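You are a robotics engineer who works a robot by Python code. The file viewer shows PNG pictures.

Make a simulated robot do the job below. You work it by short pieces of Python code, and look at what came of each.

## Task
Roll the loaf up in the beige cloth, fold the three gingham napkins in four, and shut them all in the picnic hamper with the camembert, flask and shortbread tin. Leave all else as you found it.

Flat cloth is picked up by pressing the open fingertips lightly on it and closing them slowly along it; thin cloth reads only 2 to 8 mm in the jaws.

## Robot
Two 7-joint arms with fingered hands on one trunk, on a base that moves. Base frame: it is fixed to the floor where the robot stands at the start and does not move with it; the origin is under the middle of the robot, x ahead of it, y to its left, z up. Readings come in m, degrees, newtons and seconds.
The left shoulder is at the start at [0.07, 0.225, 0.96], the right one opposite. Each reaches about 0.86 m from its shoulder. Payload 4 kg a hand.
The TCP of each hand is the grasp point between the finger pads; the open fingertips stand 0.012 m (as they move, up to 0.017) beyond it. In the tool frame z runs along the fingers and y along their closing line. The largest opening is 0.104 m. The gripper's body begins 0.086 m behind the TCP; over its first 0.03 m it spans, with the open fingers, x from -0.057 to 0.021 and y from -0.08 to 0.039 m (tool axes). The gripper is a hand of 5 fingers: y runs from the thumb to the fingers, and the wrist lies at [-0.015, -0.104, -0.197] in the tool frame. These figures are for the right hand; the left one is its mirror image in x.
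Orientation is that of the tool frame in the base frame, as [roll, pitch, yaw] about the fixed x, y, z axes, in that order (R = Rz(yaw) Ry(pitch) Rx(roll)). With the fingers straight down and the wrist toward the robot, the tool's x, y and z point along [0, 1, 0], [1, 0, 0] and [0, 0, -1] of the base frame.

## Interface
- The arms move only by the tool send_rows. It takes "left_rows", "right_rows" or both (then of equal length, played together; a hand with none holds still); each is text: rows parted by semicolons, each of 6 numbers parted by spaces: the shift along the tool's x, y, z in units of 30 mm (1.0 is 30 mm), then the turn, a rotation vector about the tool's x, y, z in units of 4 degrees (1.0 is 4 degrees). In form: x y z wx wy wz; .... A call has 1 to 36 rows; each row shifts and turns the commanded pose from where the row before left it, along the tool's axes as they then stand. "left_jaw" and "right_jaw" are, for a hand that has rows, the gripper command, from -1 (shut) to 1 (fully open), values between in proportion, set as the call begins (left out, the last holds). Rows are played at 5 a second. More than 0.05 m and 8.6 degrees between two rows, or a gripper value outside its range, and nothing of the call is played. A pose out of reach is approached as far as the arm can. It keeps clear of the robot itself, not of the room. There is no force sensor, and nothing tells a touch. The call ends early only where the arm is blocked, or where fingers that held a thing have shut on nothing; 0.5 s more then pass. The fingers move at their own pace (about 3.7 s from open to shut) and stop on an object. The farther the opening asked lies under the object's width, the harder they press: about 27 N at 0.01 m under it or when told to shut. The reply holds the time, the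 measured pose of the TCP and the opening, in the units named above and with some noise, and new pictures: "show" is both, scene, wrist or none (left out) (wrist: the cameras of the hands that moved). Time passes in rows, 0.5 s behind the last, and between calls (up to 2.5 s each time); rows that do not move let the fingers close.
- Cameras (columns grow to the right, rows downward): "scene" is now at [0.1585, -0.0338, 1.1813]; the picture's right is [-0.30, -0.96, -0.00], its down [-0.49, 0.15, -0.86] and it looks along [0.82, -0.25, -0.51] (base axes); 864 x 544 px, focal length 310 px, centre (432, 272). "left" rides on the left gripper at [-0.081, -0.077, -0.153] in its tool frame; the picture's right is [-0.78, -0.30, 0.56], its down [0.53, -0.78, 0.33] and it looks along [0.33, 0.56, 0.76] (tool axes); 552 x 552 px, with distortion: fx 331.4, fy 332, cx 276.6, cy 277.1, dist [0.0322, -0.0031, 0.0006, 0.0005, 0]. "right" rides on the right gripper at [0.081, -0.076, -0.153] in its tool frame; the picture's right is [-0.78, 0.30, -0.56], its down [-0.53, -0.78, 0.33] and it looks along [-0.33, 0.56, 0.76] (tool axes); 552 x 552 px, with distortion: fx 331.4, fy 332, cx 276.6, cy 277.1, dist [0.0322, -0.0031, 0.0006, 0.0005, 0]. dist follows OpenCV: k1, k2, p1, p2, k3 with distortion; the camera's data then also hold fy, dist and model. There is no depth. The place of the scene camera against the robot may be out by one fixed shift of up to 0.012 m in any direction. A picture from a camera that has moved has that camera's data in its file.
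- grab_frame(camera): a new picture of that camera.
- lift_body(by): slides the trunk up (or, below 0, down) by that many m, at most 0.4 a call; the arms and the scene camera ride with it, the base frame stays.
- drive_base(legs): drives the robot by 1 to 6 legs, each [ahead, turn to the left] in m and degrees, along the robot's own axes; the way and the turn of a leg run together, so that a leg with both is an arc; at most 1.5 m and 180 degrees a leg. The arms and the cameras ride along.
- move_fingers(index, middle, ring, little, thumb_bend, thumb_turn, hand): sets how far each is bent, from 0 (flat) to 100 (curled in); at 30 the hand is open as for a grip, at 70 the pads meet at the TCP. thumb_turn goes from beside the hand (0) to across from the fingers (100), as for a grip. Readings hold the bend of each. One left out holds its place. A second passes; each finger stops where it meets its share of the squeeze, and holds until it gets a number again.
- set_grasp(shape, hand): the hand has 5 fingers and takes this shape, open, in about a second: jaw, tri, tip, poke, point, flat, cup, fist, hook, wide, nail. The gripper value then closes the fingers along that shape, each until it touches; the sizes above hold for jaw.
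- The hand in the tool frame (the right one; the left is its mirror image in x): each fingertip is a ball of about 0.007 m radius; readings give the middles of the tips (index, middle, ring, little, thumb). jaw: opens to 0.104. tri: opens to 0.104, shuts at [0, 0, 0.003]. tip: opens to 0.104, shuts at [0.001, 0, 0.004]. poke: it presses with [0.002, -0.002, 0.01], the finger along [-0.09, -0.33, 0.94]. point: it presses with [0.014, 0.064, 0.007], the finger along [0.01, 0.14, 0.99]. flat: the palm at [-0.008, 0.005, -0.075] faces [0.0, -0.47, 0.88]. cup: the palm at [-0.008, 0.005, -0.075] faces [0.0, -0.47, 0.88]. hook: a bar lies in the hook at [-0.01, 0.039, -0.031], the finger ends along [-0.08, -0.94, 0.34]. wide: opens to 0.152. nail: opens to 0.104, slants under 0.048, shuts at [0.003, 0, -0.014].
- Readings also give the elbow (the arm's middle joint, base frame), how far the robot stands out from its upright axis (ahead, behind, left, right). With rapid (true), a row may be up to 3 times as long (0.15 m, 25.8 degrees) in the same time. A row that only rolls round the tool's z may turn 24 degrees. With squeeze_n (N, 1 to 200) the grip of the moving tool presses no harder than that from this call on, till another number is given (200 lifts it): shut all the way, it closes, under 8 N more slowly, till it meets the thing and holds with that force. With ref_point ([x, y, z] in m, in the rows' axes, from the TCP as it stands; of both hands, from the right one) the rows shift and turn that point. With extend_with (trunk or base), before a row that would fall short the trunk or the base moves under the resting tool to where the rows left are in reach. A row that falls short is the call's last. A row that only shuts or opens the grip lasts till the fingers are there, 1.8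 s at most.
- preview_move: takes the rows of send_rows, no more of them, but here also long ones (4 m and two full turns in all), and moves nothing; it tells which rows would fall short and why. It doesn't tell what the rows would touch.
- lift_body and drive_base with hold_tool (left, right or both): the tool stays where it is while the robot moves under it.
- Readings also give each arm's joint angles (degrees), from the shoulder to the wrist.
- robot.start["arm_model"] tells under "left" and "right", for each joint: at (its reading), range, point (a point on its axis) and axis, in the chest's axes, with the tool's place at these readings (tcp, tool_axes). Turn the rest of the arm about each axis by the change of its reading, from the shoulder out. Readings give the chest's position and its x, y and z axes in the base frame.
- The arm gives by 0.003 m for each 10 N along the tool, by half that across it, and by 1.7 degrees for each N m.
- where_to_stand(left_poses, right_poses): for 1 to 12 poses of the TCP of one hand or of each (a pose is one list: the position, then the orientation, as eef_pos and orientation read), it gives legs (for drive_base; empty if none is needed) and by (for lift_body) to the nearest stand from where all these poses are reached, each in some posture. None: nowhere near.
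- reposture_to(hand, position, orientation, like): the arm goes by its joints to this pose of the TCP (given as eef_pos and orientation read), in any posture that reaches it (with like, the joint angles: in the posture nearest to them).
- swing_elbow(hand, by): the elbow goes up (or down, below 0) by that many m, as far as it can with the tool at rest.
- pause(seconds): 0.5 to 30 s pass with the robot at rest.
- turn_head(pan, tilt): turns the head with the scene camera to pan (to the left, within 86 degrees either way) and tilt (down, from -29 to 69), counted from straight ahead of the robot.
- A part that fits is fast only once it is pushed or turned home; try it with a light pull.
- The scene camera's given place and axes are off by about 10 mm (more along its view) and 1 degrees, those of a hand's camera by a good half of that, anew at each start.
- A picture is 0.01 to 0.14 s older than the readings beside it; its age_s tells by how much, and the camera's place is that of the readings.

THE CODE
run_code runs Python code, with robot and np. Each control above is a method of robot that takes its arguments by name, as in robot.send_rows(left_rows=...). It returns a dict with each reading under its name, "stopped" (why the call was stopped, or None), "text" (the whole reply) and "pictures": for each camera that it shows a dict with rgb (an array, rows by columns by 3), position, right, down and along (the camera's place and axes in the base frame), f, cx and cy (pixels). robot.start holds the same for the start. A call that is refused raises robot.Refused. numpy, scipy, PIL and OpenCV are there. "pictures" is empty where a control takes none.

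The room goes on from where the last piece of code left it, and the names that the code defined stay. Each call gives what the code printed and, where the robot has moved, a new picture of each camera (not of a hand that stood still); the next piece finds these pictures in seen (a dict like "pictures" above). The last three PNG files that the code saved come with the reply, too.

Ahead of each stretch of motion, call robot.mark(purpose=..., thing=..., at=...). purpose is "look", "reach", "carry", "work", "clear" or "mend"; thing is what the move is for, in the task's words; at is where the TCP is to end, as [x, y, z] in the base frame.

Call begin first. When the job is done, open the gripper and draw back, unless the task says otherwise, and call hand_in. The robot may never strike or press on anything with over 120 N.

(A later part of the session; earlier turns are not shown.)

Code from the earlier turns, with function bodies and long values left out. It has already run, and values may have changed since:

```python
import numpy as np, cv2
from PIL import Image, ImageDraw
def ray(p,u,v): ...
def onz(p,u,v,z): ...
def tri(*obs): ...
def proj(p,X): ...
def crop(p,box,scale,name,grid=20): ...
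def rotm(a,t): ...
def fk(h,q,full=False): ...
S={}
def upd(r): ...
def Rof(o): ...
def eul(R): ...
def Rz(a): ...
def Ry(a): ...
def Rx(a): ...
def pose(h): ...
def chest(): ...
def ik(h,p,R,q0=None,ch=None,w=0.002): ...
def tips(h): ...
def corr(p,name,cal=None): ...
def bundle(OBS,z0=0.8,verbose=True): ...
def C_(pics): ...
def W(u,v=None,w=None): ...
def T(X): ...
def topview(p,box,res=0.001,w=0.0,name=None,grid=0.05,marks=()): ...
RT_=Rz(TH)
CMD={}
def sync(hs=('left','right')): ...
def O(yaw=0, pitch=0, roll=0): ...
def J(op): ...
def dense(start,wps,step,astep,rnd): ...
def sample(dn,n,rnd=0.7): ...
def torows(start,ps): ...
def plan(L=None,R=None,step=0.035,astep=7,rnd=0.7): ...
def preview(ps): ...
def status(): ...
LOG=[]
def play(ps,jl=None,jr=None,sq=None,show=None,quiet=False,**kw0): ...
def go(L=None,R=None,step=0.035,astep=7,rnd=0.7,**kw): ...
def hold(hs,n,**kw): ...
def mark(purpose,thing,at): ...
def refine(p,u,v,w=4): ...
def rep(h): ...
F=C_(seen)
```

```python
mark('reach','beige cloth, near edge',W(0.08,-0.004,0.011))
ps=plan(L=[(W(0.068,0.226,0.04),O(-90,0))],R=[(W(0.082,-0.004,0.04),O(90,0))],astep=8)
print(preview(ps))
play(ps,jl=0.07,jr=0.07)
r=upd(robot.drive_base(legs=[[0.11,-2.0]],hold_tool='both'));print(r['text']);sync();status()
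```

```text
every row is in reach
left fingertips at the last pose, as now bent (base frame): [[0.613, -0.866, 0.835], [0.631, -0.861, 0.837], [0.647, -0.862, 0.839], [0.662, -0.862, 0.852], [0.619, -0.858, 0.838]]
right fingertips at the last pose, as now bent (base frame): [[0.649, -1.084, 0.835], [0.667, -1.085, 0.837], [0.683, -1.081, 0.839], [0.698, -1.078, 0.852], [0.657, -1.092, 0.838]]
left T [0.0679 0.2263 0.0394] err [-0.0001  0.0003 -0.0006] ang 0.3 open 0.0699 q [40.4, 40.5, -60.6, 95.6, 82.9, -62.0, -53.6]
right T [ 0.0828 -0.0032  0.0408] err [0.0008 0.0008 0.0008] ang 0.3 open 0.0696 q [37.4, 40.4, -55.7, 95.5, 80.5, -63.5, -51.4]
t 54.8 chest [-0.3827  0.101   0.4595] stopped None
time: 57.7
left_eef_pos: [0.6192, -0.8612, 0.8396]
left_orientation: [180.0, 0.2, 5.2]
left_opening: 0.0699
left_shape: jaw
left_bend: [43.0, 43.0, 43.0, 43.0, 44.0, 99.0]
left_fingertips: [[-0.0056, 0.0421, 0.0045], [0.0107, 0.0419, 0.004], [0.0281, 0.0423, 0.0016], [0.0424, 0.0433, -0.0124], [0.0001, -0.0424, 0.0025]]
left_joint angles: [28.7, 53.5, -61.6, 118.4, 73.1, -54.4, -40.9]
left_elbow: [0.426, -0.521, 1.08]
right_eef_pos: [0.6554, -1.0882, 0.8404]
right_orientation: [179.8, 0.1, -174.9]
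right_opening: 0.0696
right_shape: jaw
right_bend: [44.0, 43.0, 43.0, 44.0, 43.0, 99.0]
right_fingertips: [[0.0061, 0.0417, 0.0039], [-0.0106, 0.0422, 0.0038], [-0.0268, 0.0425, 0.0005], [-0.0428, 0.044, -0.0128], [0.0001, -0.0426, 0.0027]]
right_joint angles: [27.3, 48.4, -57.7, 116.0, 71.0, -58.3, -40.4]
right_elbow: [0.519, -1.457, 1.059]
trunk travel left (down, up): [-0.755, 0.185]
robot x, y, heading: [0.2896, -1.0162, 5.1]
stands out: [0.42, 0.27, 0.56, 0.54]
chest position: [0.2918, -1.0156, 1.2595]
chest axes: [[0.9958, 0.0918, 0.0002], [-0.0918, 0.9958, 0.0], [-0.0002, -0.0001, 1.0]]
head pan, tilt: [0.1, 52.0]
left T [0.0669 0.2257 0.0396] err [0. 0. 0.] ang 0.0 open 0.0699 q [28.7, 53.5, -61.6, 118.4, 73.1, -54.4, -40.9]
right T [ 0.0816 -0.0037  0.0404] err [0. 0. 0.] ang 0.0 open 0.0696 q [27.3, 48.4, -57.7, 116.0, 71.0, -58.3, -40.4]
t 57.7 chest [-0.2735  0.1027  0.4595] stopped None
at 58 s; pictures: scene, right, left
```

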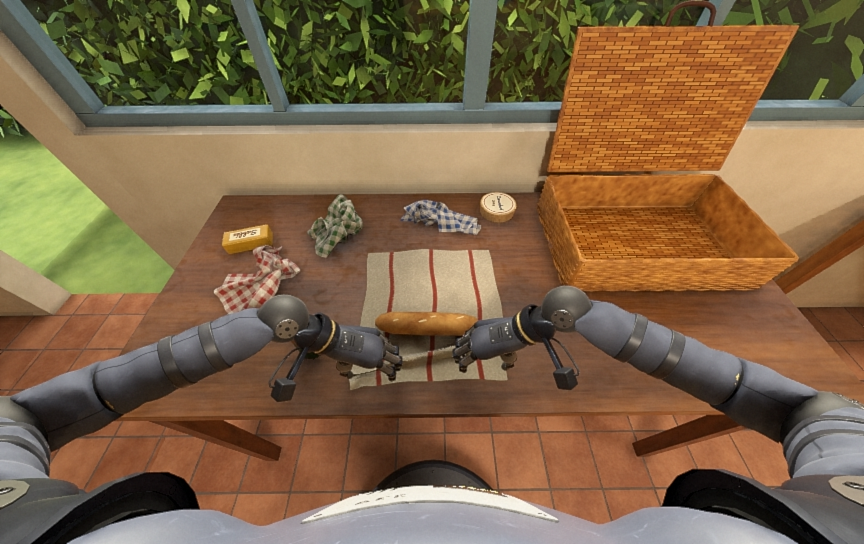

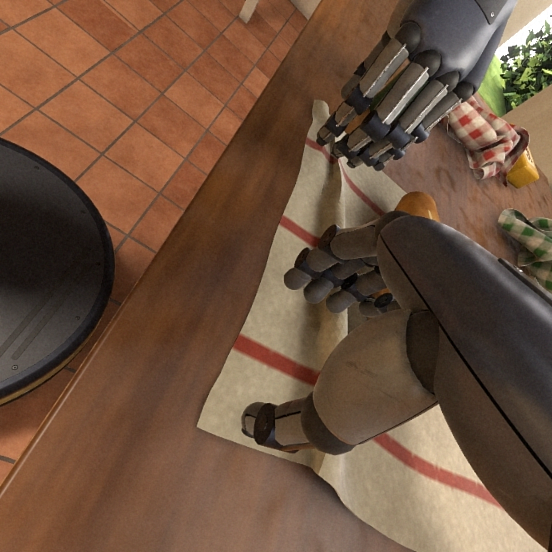

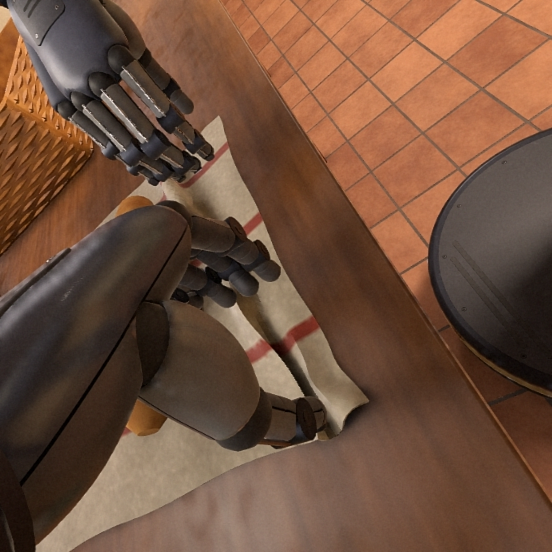

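```python
mark('work','beige cloth, pinch the near edge',W(0.052,0.02,0.010))
go(L=[(W(0.068,0.226,0.016),O(-90,-0.3)),(W(0.068,0.226,0.0105),O(-90,-0.3),0.005),(W(0.056,0.226,0.0105),O(-90,-0.3),0.003)],
   R=[(W(0.080,-0.003,0.016),O(90,-0.3)),(W(0.080,-0.003,0.0105),O(90,-0.3),0.005),(W(0.052,-0.003,0.0105),O(90,-0.3),0.007)],step=0.012,rnd=0.4,quiet=True)
rep('left');rep('right')
```

```text
left cmd w 0.0105 meas [0.0575 0.2255 0.0123] tips w [0.0079 0.0085 0.011  0.0251 0.0097] tips y [ 0.0421  0.0419  0.0423  0.0433 -0.0424] open 0.0693 ang 0.6
right cmd w 0.0105 meas [ 0.0529 -0.0021  0.0129] tips w [0.009  0.0092 0.0127 0.0261 0.0101] tips y [ 0.0417  0.0422  0.0425  0.044  -0.0426] open 0.0699 ang 0.6
at 60 s; pictures: scene, right, left
```

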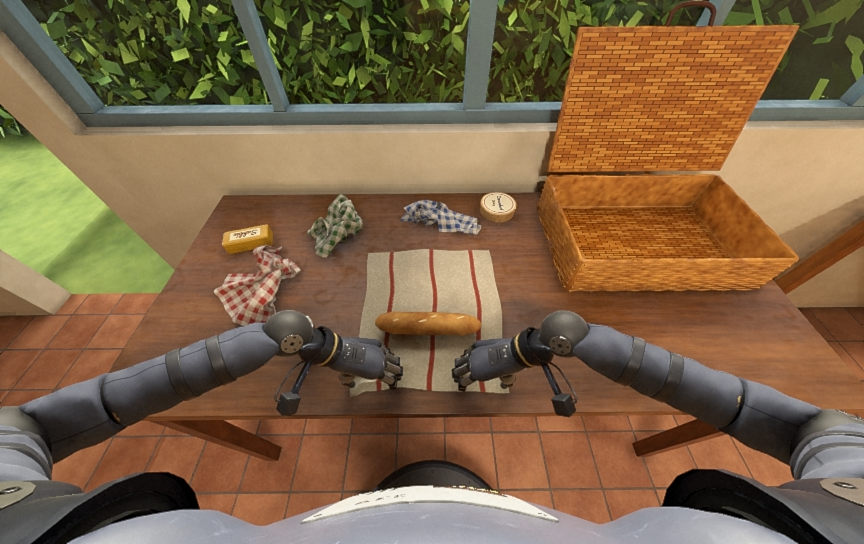

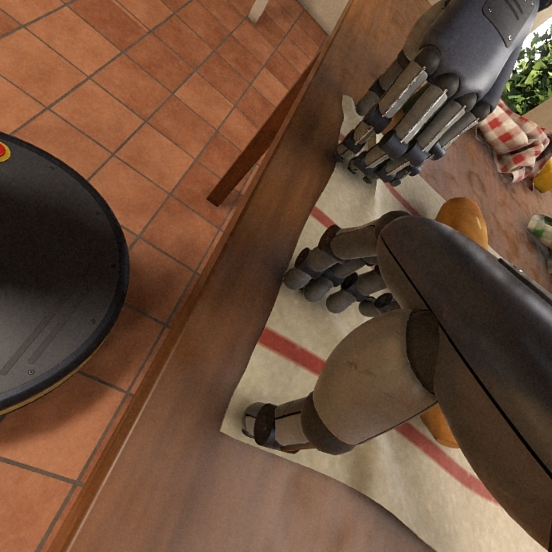

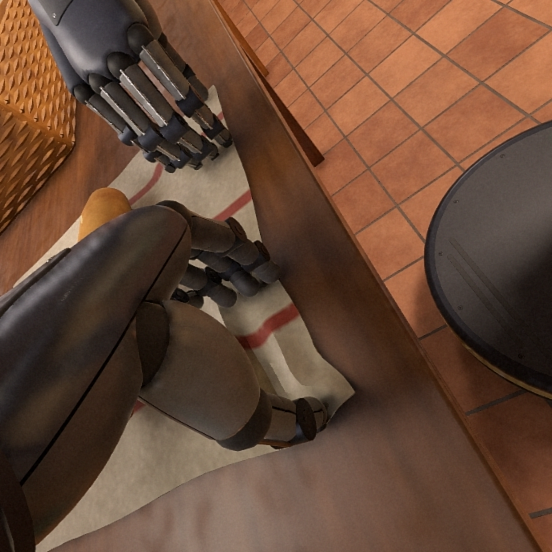

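```python
def shift(h,d,n,lead=0,tail=0):
    p,R=CMD[h];d=RT_@np.array(d,float)
    return [(p,R)]*lead+[(p+d*(i+1)/n,R) for i in range(n)]+[(p+d,R)]*tail
play({'left':shift('left',[0,-0.018,0],6),'right':shift('right',[0,0.018,0],6)},jl=0.03,jr=0.03,sq=10,quiet=True)
rep('left');rep('right')
```

```text
left cmd w 0.0105 meas [0.0557 0.2073 0.0117] tips w [0.009  0.008  0.012  0.0239 0.0099] tips y [ 0.0151  0.02    0.0158  0.0187 -0.0125] open 0.0246 ang 0.3
right cmd w 0.0105 meas [0.0522 0.0168 0.0125] tips w [0.0094 0.009  0.0128 0.0243 0.0117] tips y [ 0.0189  0.0172  0.0144  0.0167 -0.0139] open 0.0246 ang 0.5
at 62 s; pictures: scene, right, left
```

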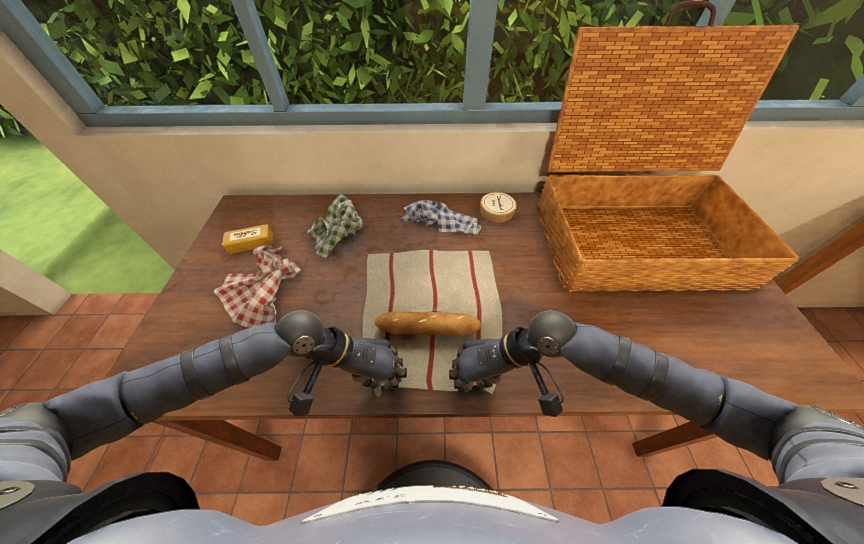

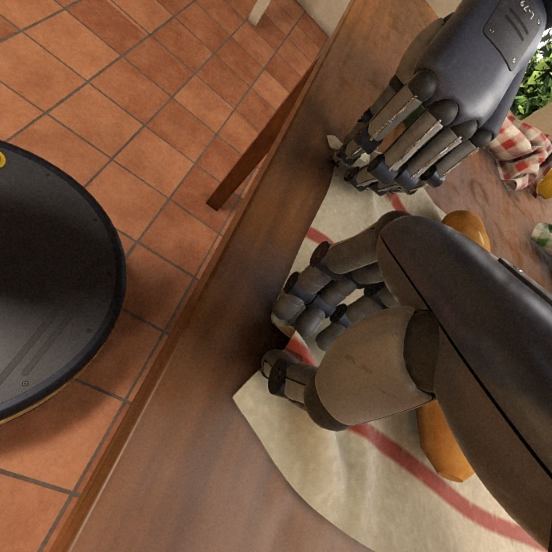

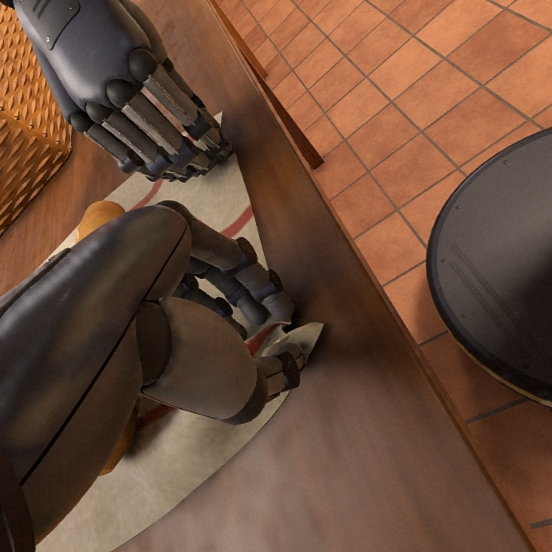

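```python
F=C_(seen)
crop(F['right'],(200,220,420,440),4.5,'a.png');crop(F['left'],(160,220,380,440),4.5,'b.png')
```

```text
at 62 s; pictures: a.png, b.png
```

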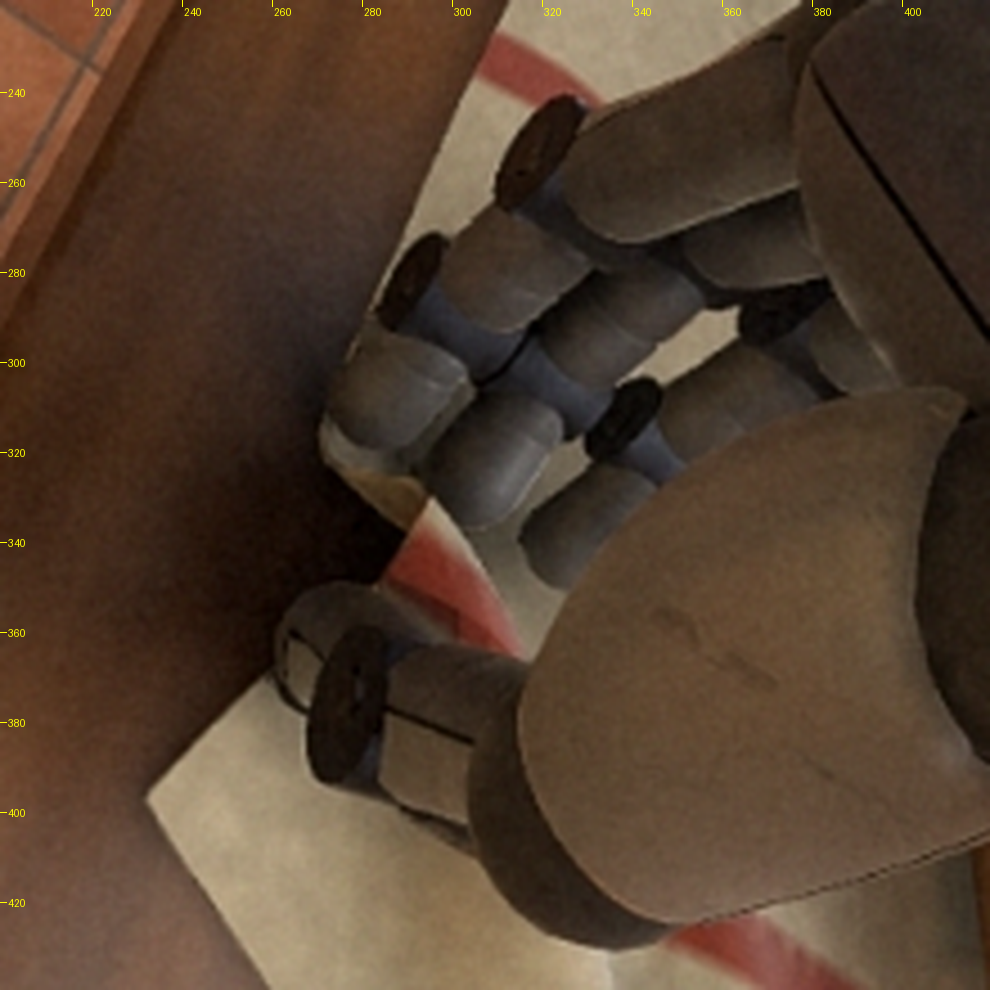

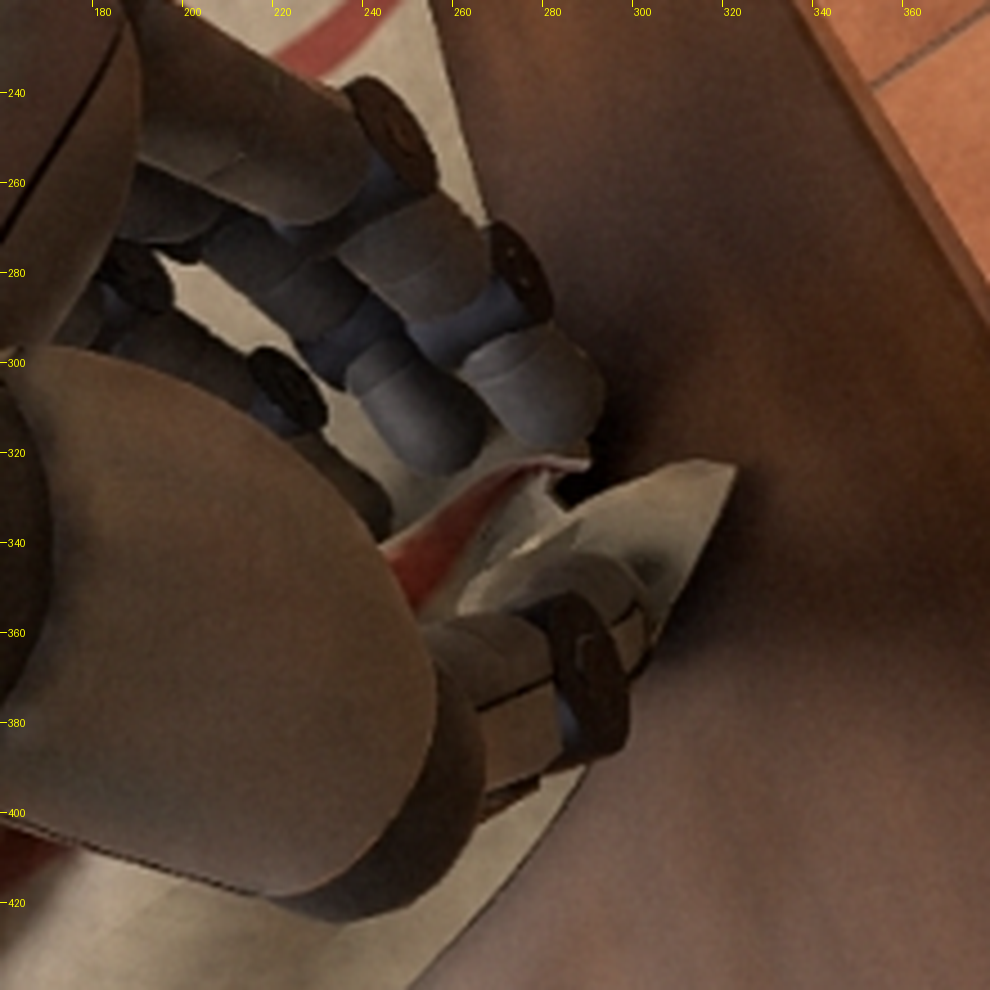

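```python
play({'left':shift('left',[0,-0.009,0],4,tail=2),'right':shift('right',[0,0.009,0],4,tail=2)},jl=0.0,jr=0.0,sq=10,quiet=True)
rep('left');rep('right')
mark('work','beige cloth, fold the edge over the loaf',W(0.25,0.024,0.05))
go(L=[(W(0.066,0.199,0.05),O(-90,0))],R=[(W(0.062,0.024,0.05),O(90,0))],step=0.01,quiet=True)
rep('left');rep('right')
```

```text
left cmd w 0.0105 meas [0.0557 0.1989 0.0118] tips w [0.0083 0.0093 0.0118 0.0239 0.0113] tips y [ 0.0091  0.0116  0.007   0.0091 -0.0061] open 0.0101 ang 0.2
right cmd w 0.0105 meas [0.0524 0.0248 0.0123] tips w [0.0088 0.0095 0.012  0.0247 0.012 ] tips y [ 0.0087  0.0087  0.0064  0.0075 -0.0037] open 0.0084 ang 0.3
left cmd w 0.0500 meas [0.066  0.1993 0.0497] tips w [0.0453 0.0466 0.0487 0.0614 0.0492] tips y [ 0.0066  0.0103  0.0048  0.0069 -0.0061] open 0.0067 ang 0.4
right cmd w 0.0500 meas [0.0618 0.024  0.0497] tips w [0.0465 0.0469 0.0498 0.0607 0.0494] tips y [ 0.0095  0.0087  0.0049  0.006  -0.0037] open 0.0081 ang 0.4
at 66 s; pictures: scene, right, left
```

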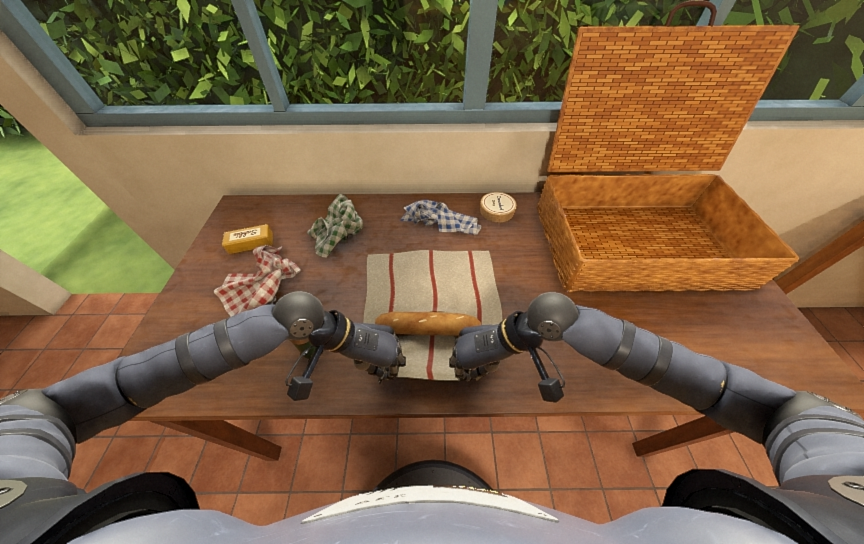

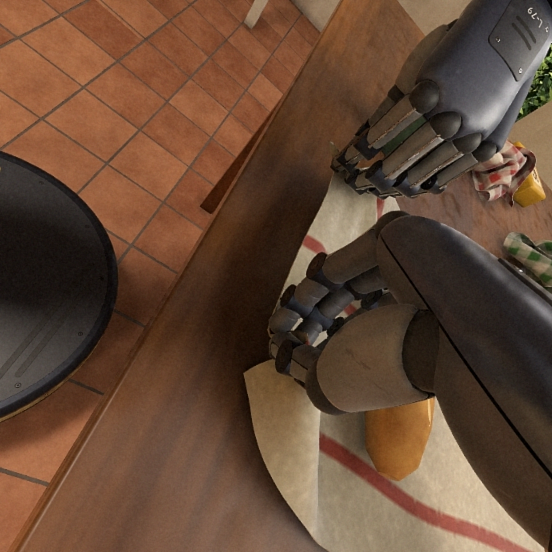

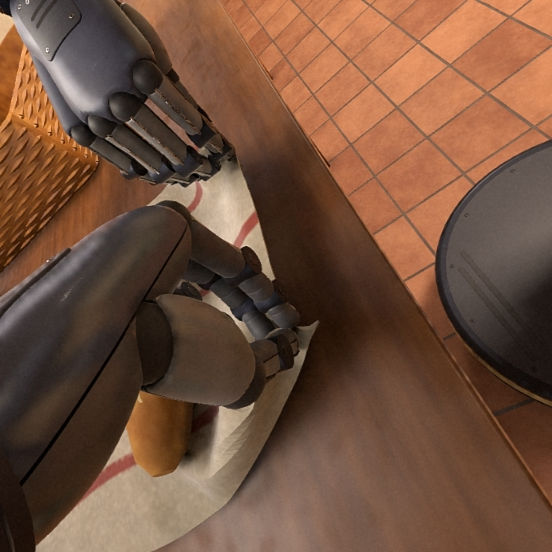

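```python
arc=[(0.10,0.088,5),(0.165,0.115,12),(0.22,0.098,18),(0.25,0.062,20)]
ps=plan(L=[(W(u+0.004,0.199,w),O(-90,0,-a_)) for u,w,a_ in arc],R=[(W(u,0.024,w),O(90,0,a_)) for u,w,a_ in arc],step=0.016)
print(preview(ps))
```

```text
every row is in reach
left fingertips at the last pose, as now bent (base frame): [[0.802, -0.879, 0.86], [0.818, -0.879, 0.855], [0.834, -0.873, 0.851], [0.853, -0.872, 0.859], [0.806, -0.864, 0.861]]
right fingertips at the last pose, as now bent (base frame): [[0.814, -1.035, 0.861], [0.829, -1.036, 0.855], [0.845, -1.038, 0.853], [0.864, -1.035, 0.858], [0.82, -1.049, 0.862]]
at 67 s; pictures: scene
```

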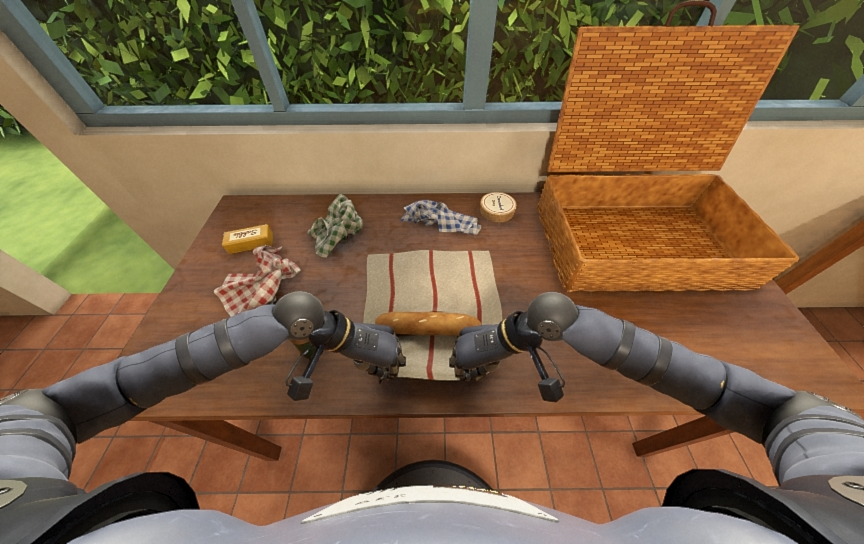

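```python
play(ps);rep('left');rep('right')
```

```text
left T [0.2538 0.1992 0.0615] err [-0.0002  0.0002 -0.0005] ang 0.1 open 0.0067 q [53.7, 21.6, -57.9, 57.3, 94.8, -83.7, -59.9]
right T [0.2499 0.0243 0.0619] err [-0.0001  0.0003 -0.0001] ang 0.2 open 0.0081 q [52.2, 19.2, -55.2, 58.1, 91.4, -84.3, -58.0]
t 70.5 chest [-0.2735  0.1028  0.4595] stopped None
left cmd w 0.0620 meas [0.2538 0.1992 0.0615] tips w [0.0609 0.0545 0.0516 0.0583 0.0614] tips y [ 0.0082  0.009   0.0049  0.0057 -0.0061] open 0.0067 ang 0.1
right cmd w 0.0620 meas [0.2499 0.0243 0.0619] tips w [0.0607 0.0557 0.0531 0.0577 0.0618] tips y [ 0.0095  0.0087  0.0049  0.006  -0.0037] open 0.0081 ang 0.2
at 71 s; pictures: scene, right, left
```

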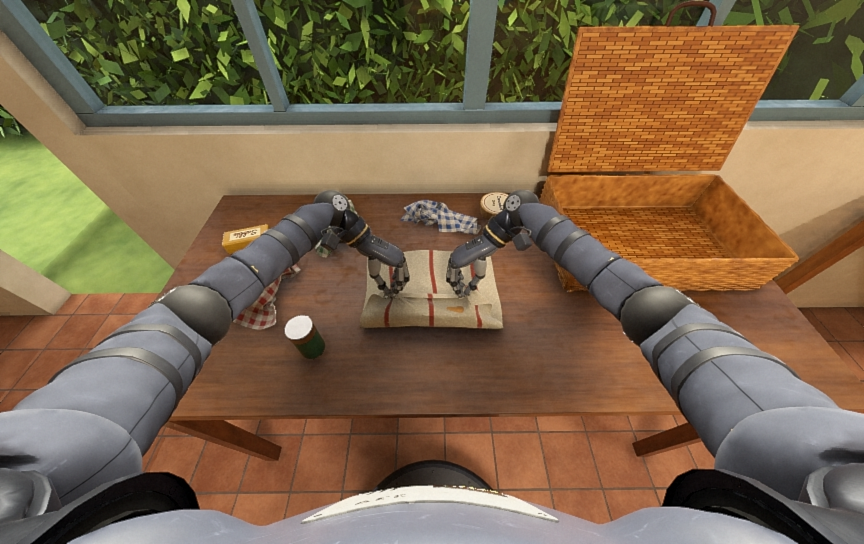

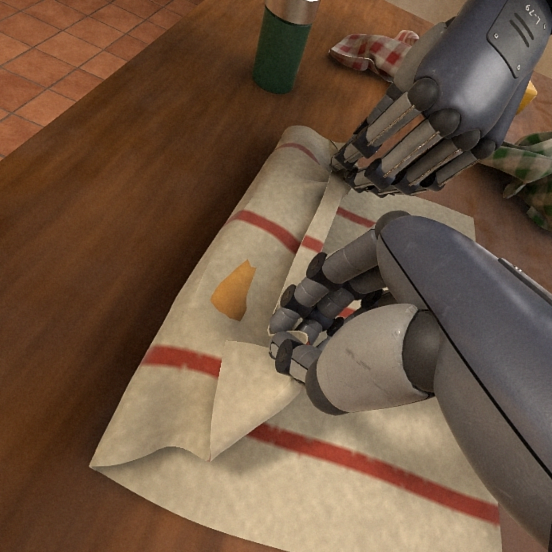

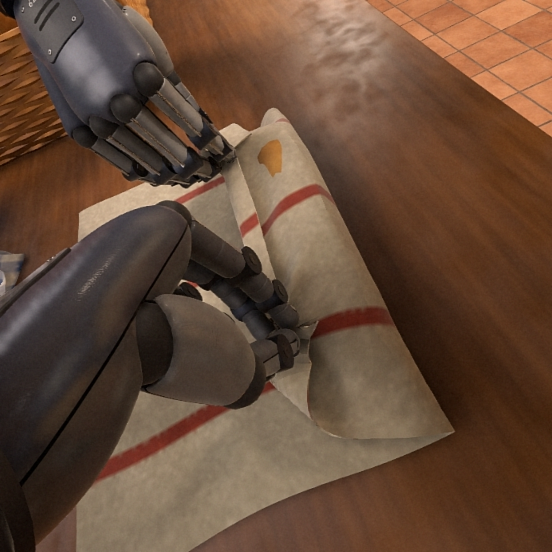

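```python
go(L=[(W(0.268,0.199,0.048),O(-90,0,-20)),(W(0.274,0.199,0.024),O(-90,0,-20))],R=[(W(0.264,0.024,0.048),O(90,0,20)),(W(0.270,0.024,0.024),O(90,0,20))],step=0.012,quiet=True)
rep('left');rep('right')
G0=C_({k:robot.grab_frame(camera=k)['pictures'][k] for k in('scene','left','right')})
crop(G0['scene'],(340,230,540,360),5,'a.png')
```

```text
left cmd w 0.0240 meas [0.2743 0.1995 0.0241] tips w [0.0235 0.0171 0.0142 0.021  0.024 ] tips y [ 0.0082  0.009   0.0049  0.0057 -0.0061] open 0.0067 ang 0.2
right cmd w 0.0240 meas [0.2702 0.0242 0.0238] tips w [0.0226 0.0176 0.015  0.0196 0.0237] tips y [ 0.0095  0.0087  0.0049  0.006  -0.0037] open 0.0081 ang 0.2
at 72 s; pictures: scene, right, left, a.png
```

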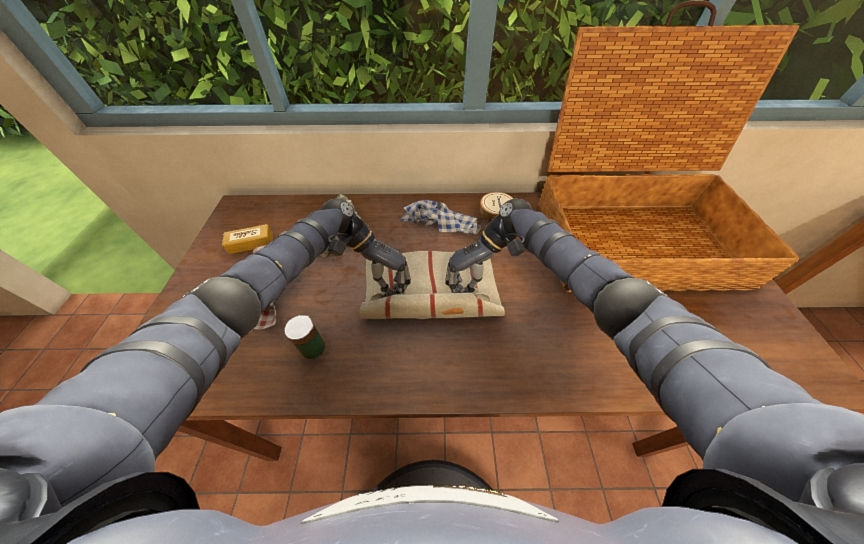

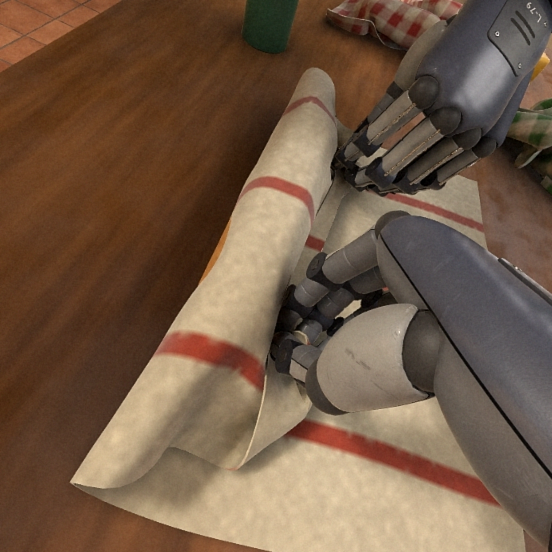

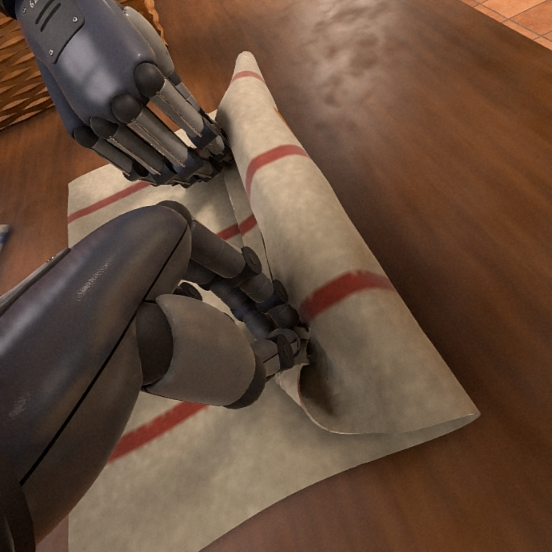

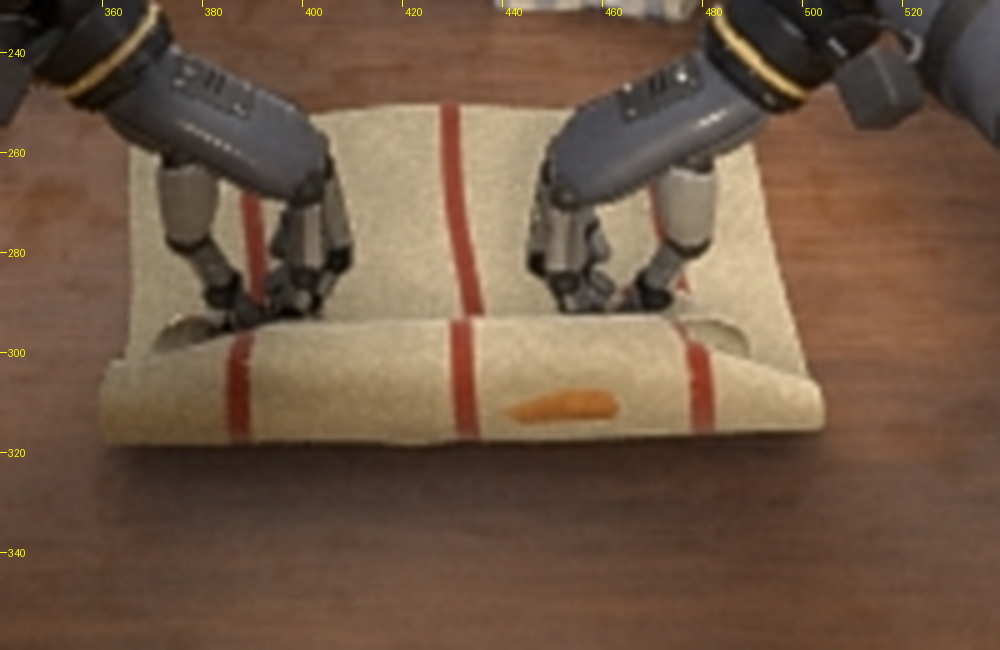

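```python
mark('clear','beige cloth',W(0.27,-0.02,0.12))
play({'left':shift('left',[0.003,0.018,0],6),'right':shift('right',[0.003,-0.018,0],6)},jl=0.045,jr=0.045,quiet=True)
go(L=[(W(0.288,0.22,0.06),O(-90,0,-15),0.015),(W(0.26,0.25,0.12),O(-75,0,0))],R=[(W(0.284,0.003,0.06),O(90,0,15),0.015),(W(0.26,-0.03,0.12),O(75,0,0))],step=0.025)
```

```text
left T [0.2603 0.2505 0.1195] err [ 0.0003  0.0005 -0.0005] ang 0.1 open 0.042 q [48.5, 42.2, -54.6, 92.1, 83.4, -65.4, -39.8]
right T [ 0.2609 -0.0299  0.1198] err [ 0.0009  0.0001 -0.0002] ang 0.0 open 0.0441 q [46.5, 38.7, -51.1, 91.9, 79.7, -68.0, -38.7]
t 75.7 chest [-0.273   0.1029  0.4602] stopped None
at 76 s; pictures: scene, right, left
```

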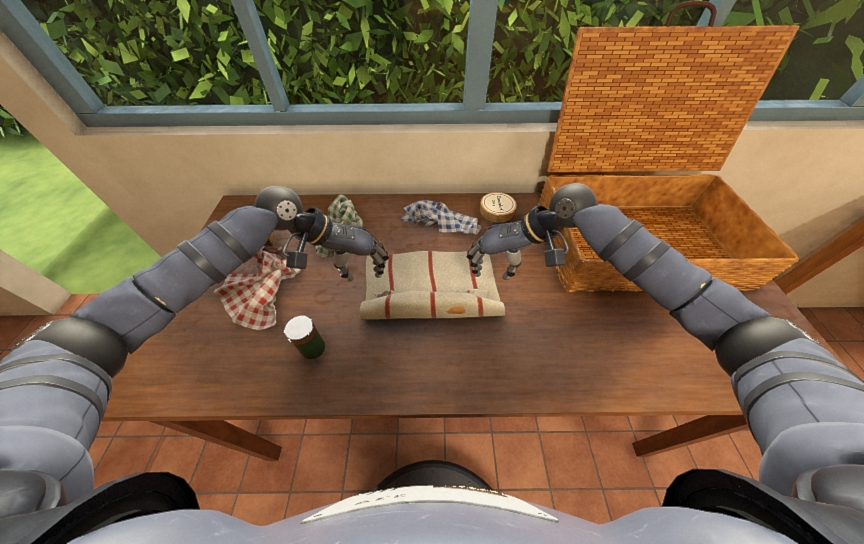

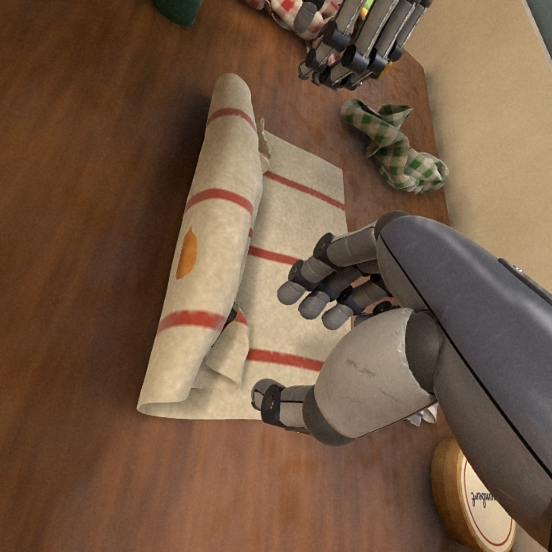

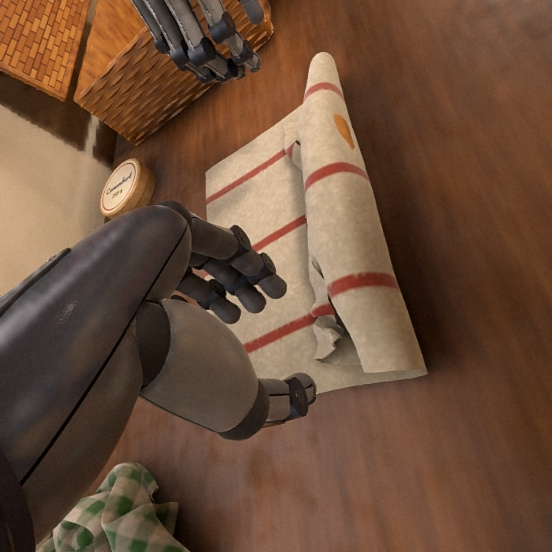

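```python
G=C_(seen)
topview(G['scene'],(0.1,0.55,-0.15,0.35),0.0005,w=0.025,name='a.png',grid=0.02)
# height of the roll from the middle stripe seen by both hand cameras
def redmask(im):
    im=im.astype(int);return (im[...,0]-im[...,1]>55)&(im[...,1]-im[...,2]<22)&(im[...,1]<95)
for w in (0.04,0.045,0.05,0.055):
    out=[]
    for k in('left','right'):
        im=topview(G[k],(0.18,0.28,0.06,0.14),0.0005,w=w);m=redmask(im)
        out.append([round(0.14-0.0005*np.nonzero(m[i])[0].mean(),4) if m[i].any() else None for i in range(40,180,15)])
    print(w,[None if (x is None or y is None) else round(x-y,4) for x,y in zip(*out)])
print([round(0.28-0.0005*i,3) for i in range(40,180,15)])
```

```text
0.04 [np.float64(-0.029), np.float64(-0.0307), np.float64(-0.031), np.float64(-0.0275), np.float64(-0.0235), np.float64(-0.0127), np.float64(0.0045), None, None, None]
0.045 [None, np.float64(-0.0215), np.float64(-0.0217), np.float64(-0.0202), np.float64(-0.0158), np.float64(-0.0055), np.float64(0.0087), None, None, None]
0.05 [None, np.float64(-0.0124), np.float64(-0.0132), np.float64(-0.0117), np.float64(-0.0072), np.float64(0.0006), np.float64(0.0145), None, None, None]
0.055 [None, np.float64(-0.0025), np.float64(-0.0043), np.float64(-0.0038), np.float64(0.0005), np.float64(0.0065), np.float64(0.0207), None, None, None]
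[0.26, 0.253, 0.245, 0.238, 0.23, 0.223, 0.215, 0.208, 0.2, 0.193]
at 76 s; pictures: a.png
```

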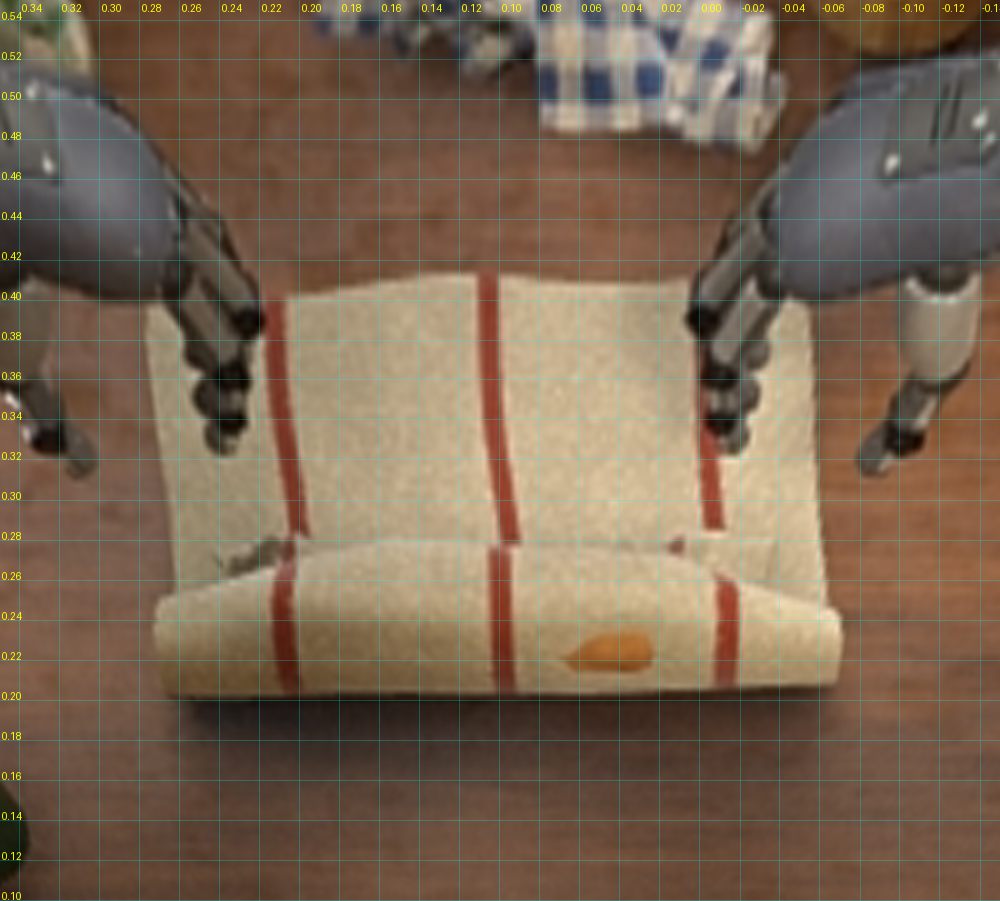

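```python
mark('reach','loaf in the beige cloth',W(0.17,0.10,0.03))
ps=plan(L=[(W(0.17,0.42,0.20),O(-10,10))],R=[(W(0.21,0.02,0.125),O(45,14)),(W(0.165,0.105,0.10),O(8,28))],astep=8)
print(preview(ps))
play(ps,jr=0.104,jl=0.07)
r=upd(robot.set_grasp(shape='flat',hand='right'))
print(S['right_fingertips'],S['right_bend']);print(T(tips('right')));status()
```

```text
every row is in reach
left fingertips at the last pose, as now bent (base frame): [[0.733, -0.666, 1.001], [0.734, -0.649, 1.001], [0.735, -0.632, 1.005], [0.736, -0.617, 1.018], [0.675, -0.654, 0.992]]
right fingertips at the last pose, as now bent (base frame): [[0.755, -0.96, 0.911], [0.759, -0.976, 0.911], [0.761, -0.993, 0.914], [0.76, -1.008, 0.926], [0.704, -0.978, 0.883]]
left T [0.1707 0.4199 0.2   ] err [ 0.0007 -0.0001  0.    ] ang 0.1 open 0.0713 q [21.7, 91.1, -41.4, 134.2, 36.8, -41.5, 58.0]
right T [0.165  0.1053 0.1   ] err [-0.      0.0003  0.    ] ang 0.1 open 0.1041 q [0.6, 12.3, -51.6, 120.3, -38.8, -64.7, 49.5]
t 78.6 chest [-0.2731  0.1029  0.4598] stopped None
[[0.0111, 0.0922, -0.0199], [-0.0113, 0.102, -0.0144], [-0.0314, 0.0924, -0.0175], [-0.0535, 0.0724, -0.0325], [0.046, 0.0532, -0.0462]] [2.0, 3.0, 5.0, 5.0, 32.0, 7.0]
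[[0.2347 0.1262 0.161 ]
 [0.2489 0.1056 0.1607]
 [0.2419 0.0843 0.1589]
 [0.2205 0.059  0.1628]
 [0.1835 0.1543 0.1659]]
left T [0.1703 0.4208 0.2   ] err [0.0003 0.0008 0.    ] ang 0.2 open 0.0713 q [21.7, 91.2, -41.4, 134.2, 36.9, -41.3, 57.8]
right T [0.1648 0.1052 0.1001] err [-0.0002  0.0002  0.0001] ang 0.0 open 0.0 q [0.6, 12.4, -51.6, 120.3, -38.6, -64.7, 49.4]
t 79.5 chest [-0.2734  0.1029  0.4598] stopped None
at 79 s; pictures: scene, right, left
```

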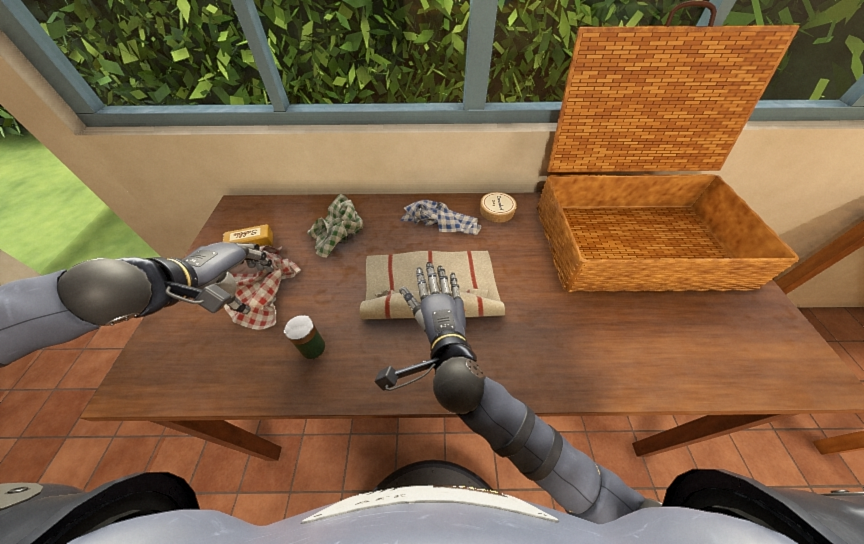

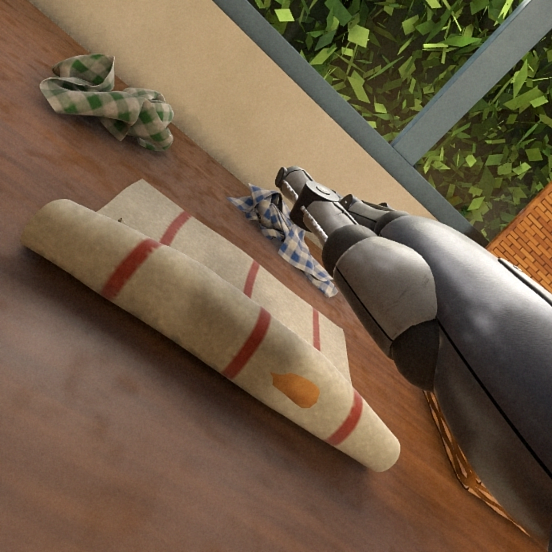

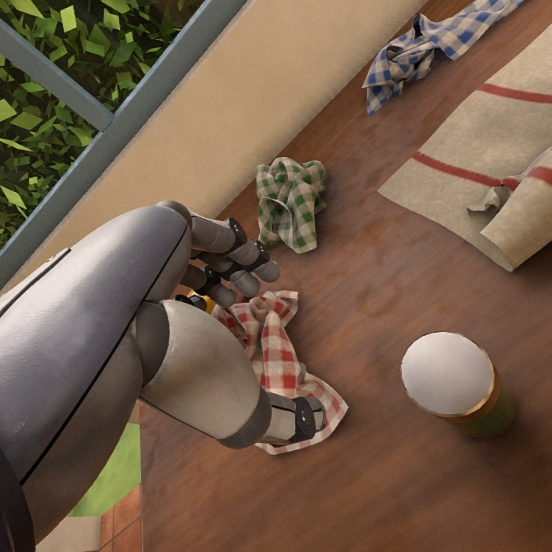

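```python
mark('work','roll the loaf in the beige cloth',W(0.34,0.11,-0.012))
RF=O(6,33)
go(R=[(W(0.183,0.107,0.03),RF),(W(0.186,0.107,0.002),RF,0.015),(W(0.19,0.107,-0.008),RF,0.006),(W(0.26,0.107,-0.013),RF,0.01)],rnd=0.5)
print(S['right_fingertips'],S['right_bend']);print(T(tips('right')))
```

```text
left T [0.1699 0.4208 0.2003] err [-0.0001  0.0008  0.0003] ang 0.2 open 0.0713 q [21.8, 91.2, -41.3, 134.2, 37.0, -41.4, 57.8]
right T [ 0.2595  0.1077 -0.0117] err [-0.0005  0.0007  0.0013] ang 0.2 open 0.0 q [7.8, 7.6, -48.2, 86.7, -53.5, -42.9, 73.2]
t 82.8 chest [-0.274   0.1031  0.4593] stopped None
[[0.0125, 0.0967, -0.0244], [-0.0106, 0.1064, -0.0204], [-0.0317, 0.0968, -0.023], [-0.0545, 0.0744, -0.0359], [0.0425, 0.0567, -0.0482]] [0.0, 0.0, 0.0, 1.0, 32.0, 0.0]
[[0.3254 0.1272 0.0617]
 [0.3381 0.1053 0.0636]
 [0.3309 0.0833 0.0605]
 [0.3077 0.0579 0.059 ]
 [0.2759 0.1521 0.0598]]
at 83 s; pictures: scene, right
```

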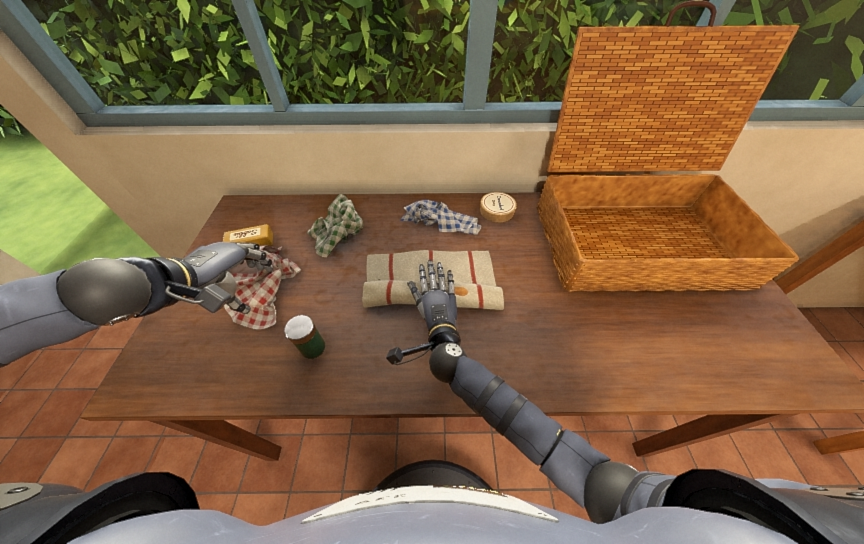

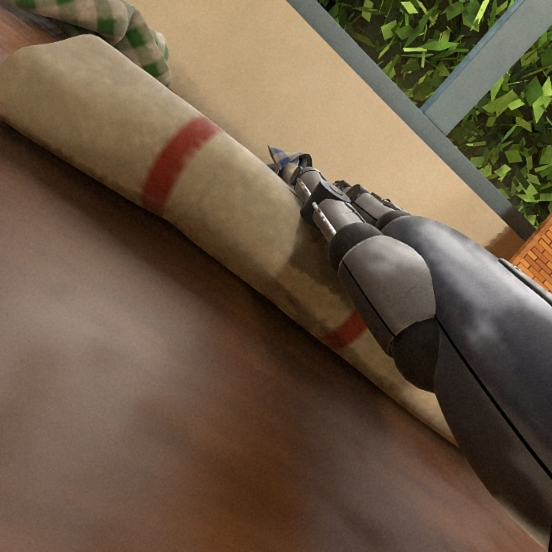

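```python
H0=C_(seen)
topview(H0['scene'],(0.15,0.55,-0.15,0.35),0.0005,w=0.025,name='a.png',grid=0.02)
topview(H0['left'] if 'left' in H0 else C_(robot.grab_frame(camera='left')['pictures'])['left'],(0.15,0.55,0.05,0.35),0.0005,w=0.0,name='b.png',grid=0.02)
ps=plan(R=[(W(0.345,0.107,-0.011),RF,0.01)],rnd=0.5);print(preview(ps))
play(ps)
H1=C_({k:robot.grab_frame(camera=k)['pictures'][k] for k in('scene','left')})
topview(H1['scene'],(0.15,0.55,-0.15,0.35),0.0005,w=0.025,name='c.png',grid=0.02)
Image.fromarray(H1['left']['rgb']).save('b.png')
```

```text
every row is in reach
right fingertips at the last pose, as now bent (base frame): [[0.972, -0.928, 0.863], [0.986, -0.949, 0.864], [0.981, -0.971, 0.862], [0.961, -0.999, 0.86], [0.92, -0.908, 0.86]]
left T [0.1702 0.4208 0.2001] err [0.0002 0.0008 0.0001] ang 0.2 open 0.0713 q [21.8, 91.2, -41.3, 134.2, 37.1, -41.4, 57.7]
right T [ 0.3448  0.1076 -0.0108] err [-0.0002  0.0006  0.0002] ang 0.1 open 0.0 q [19.6, 3.3, -45.9, 71.3, -49.1, -36.9, 73.9]
t 85.2 chest [-0.2736  0.1031  0.4591] stopped None
at 85 s; pictures: scene, right, a.png, c.png, b.png
```

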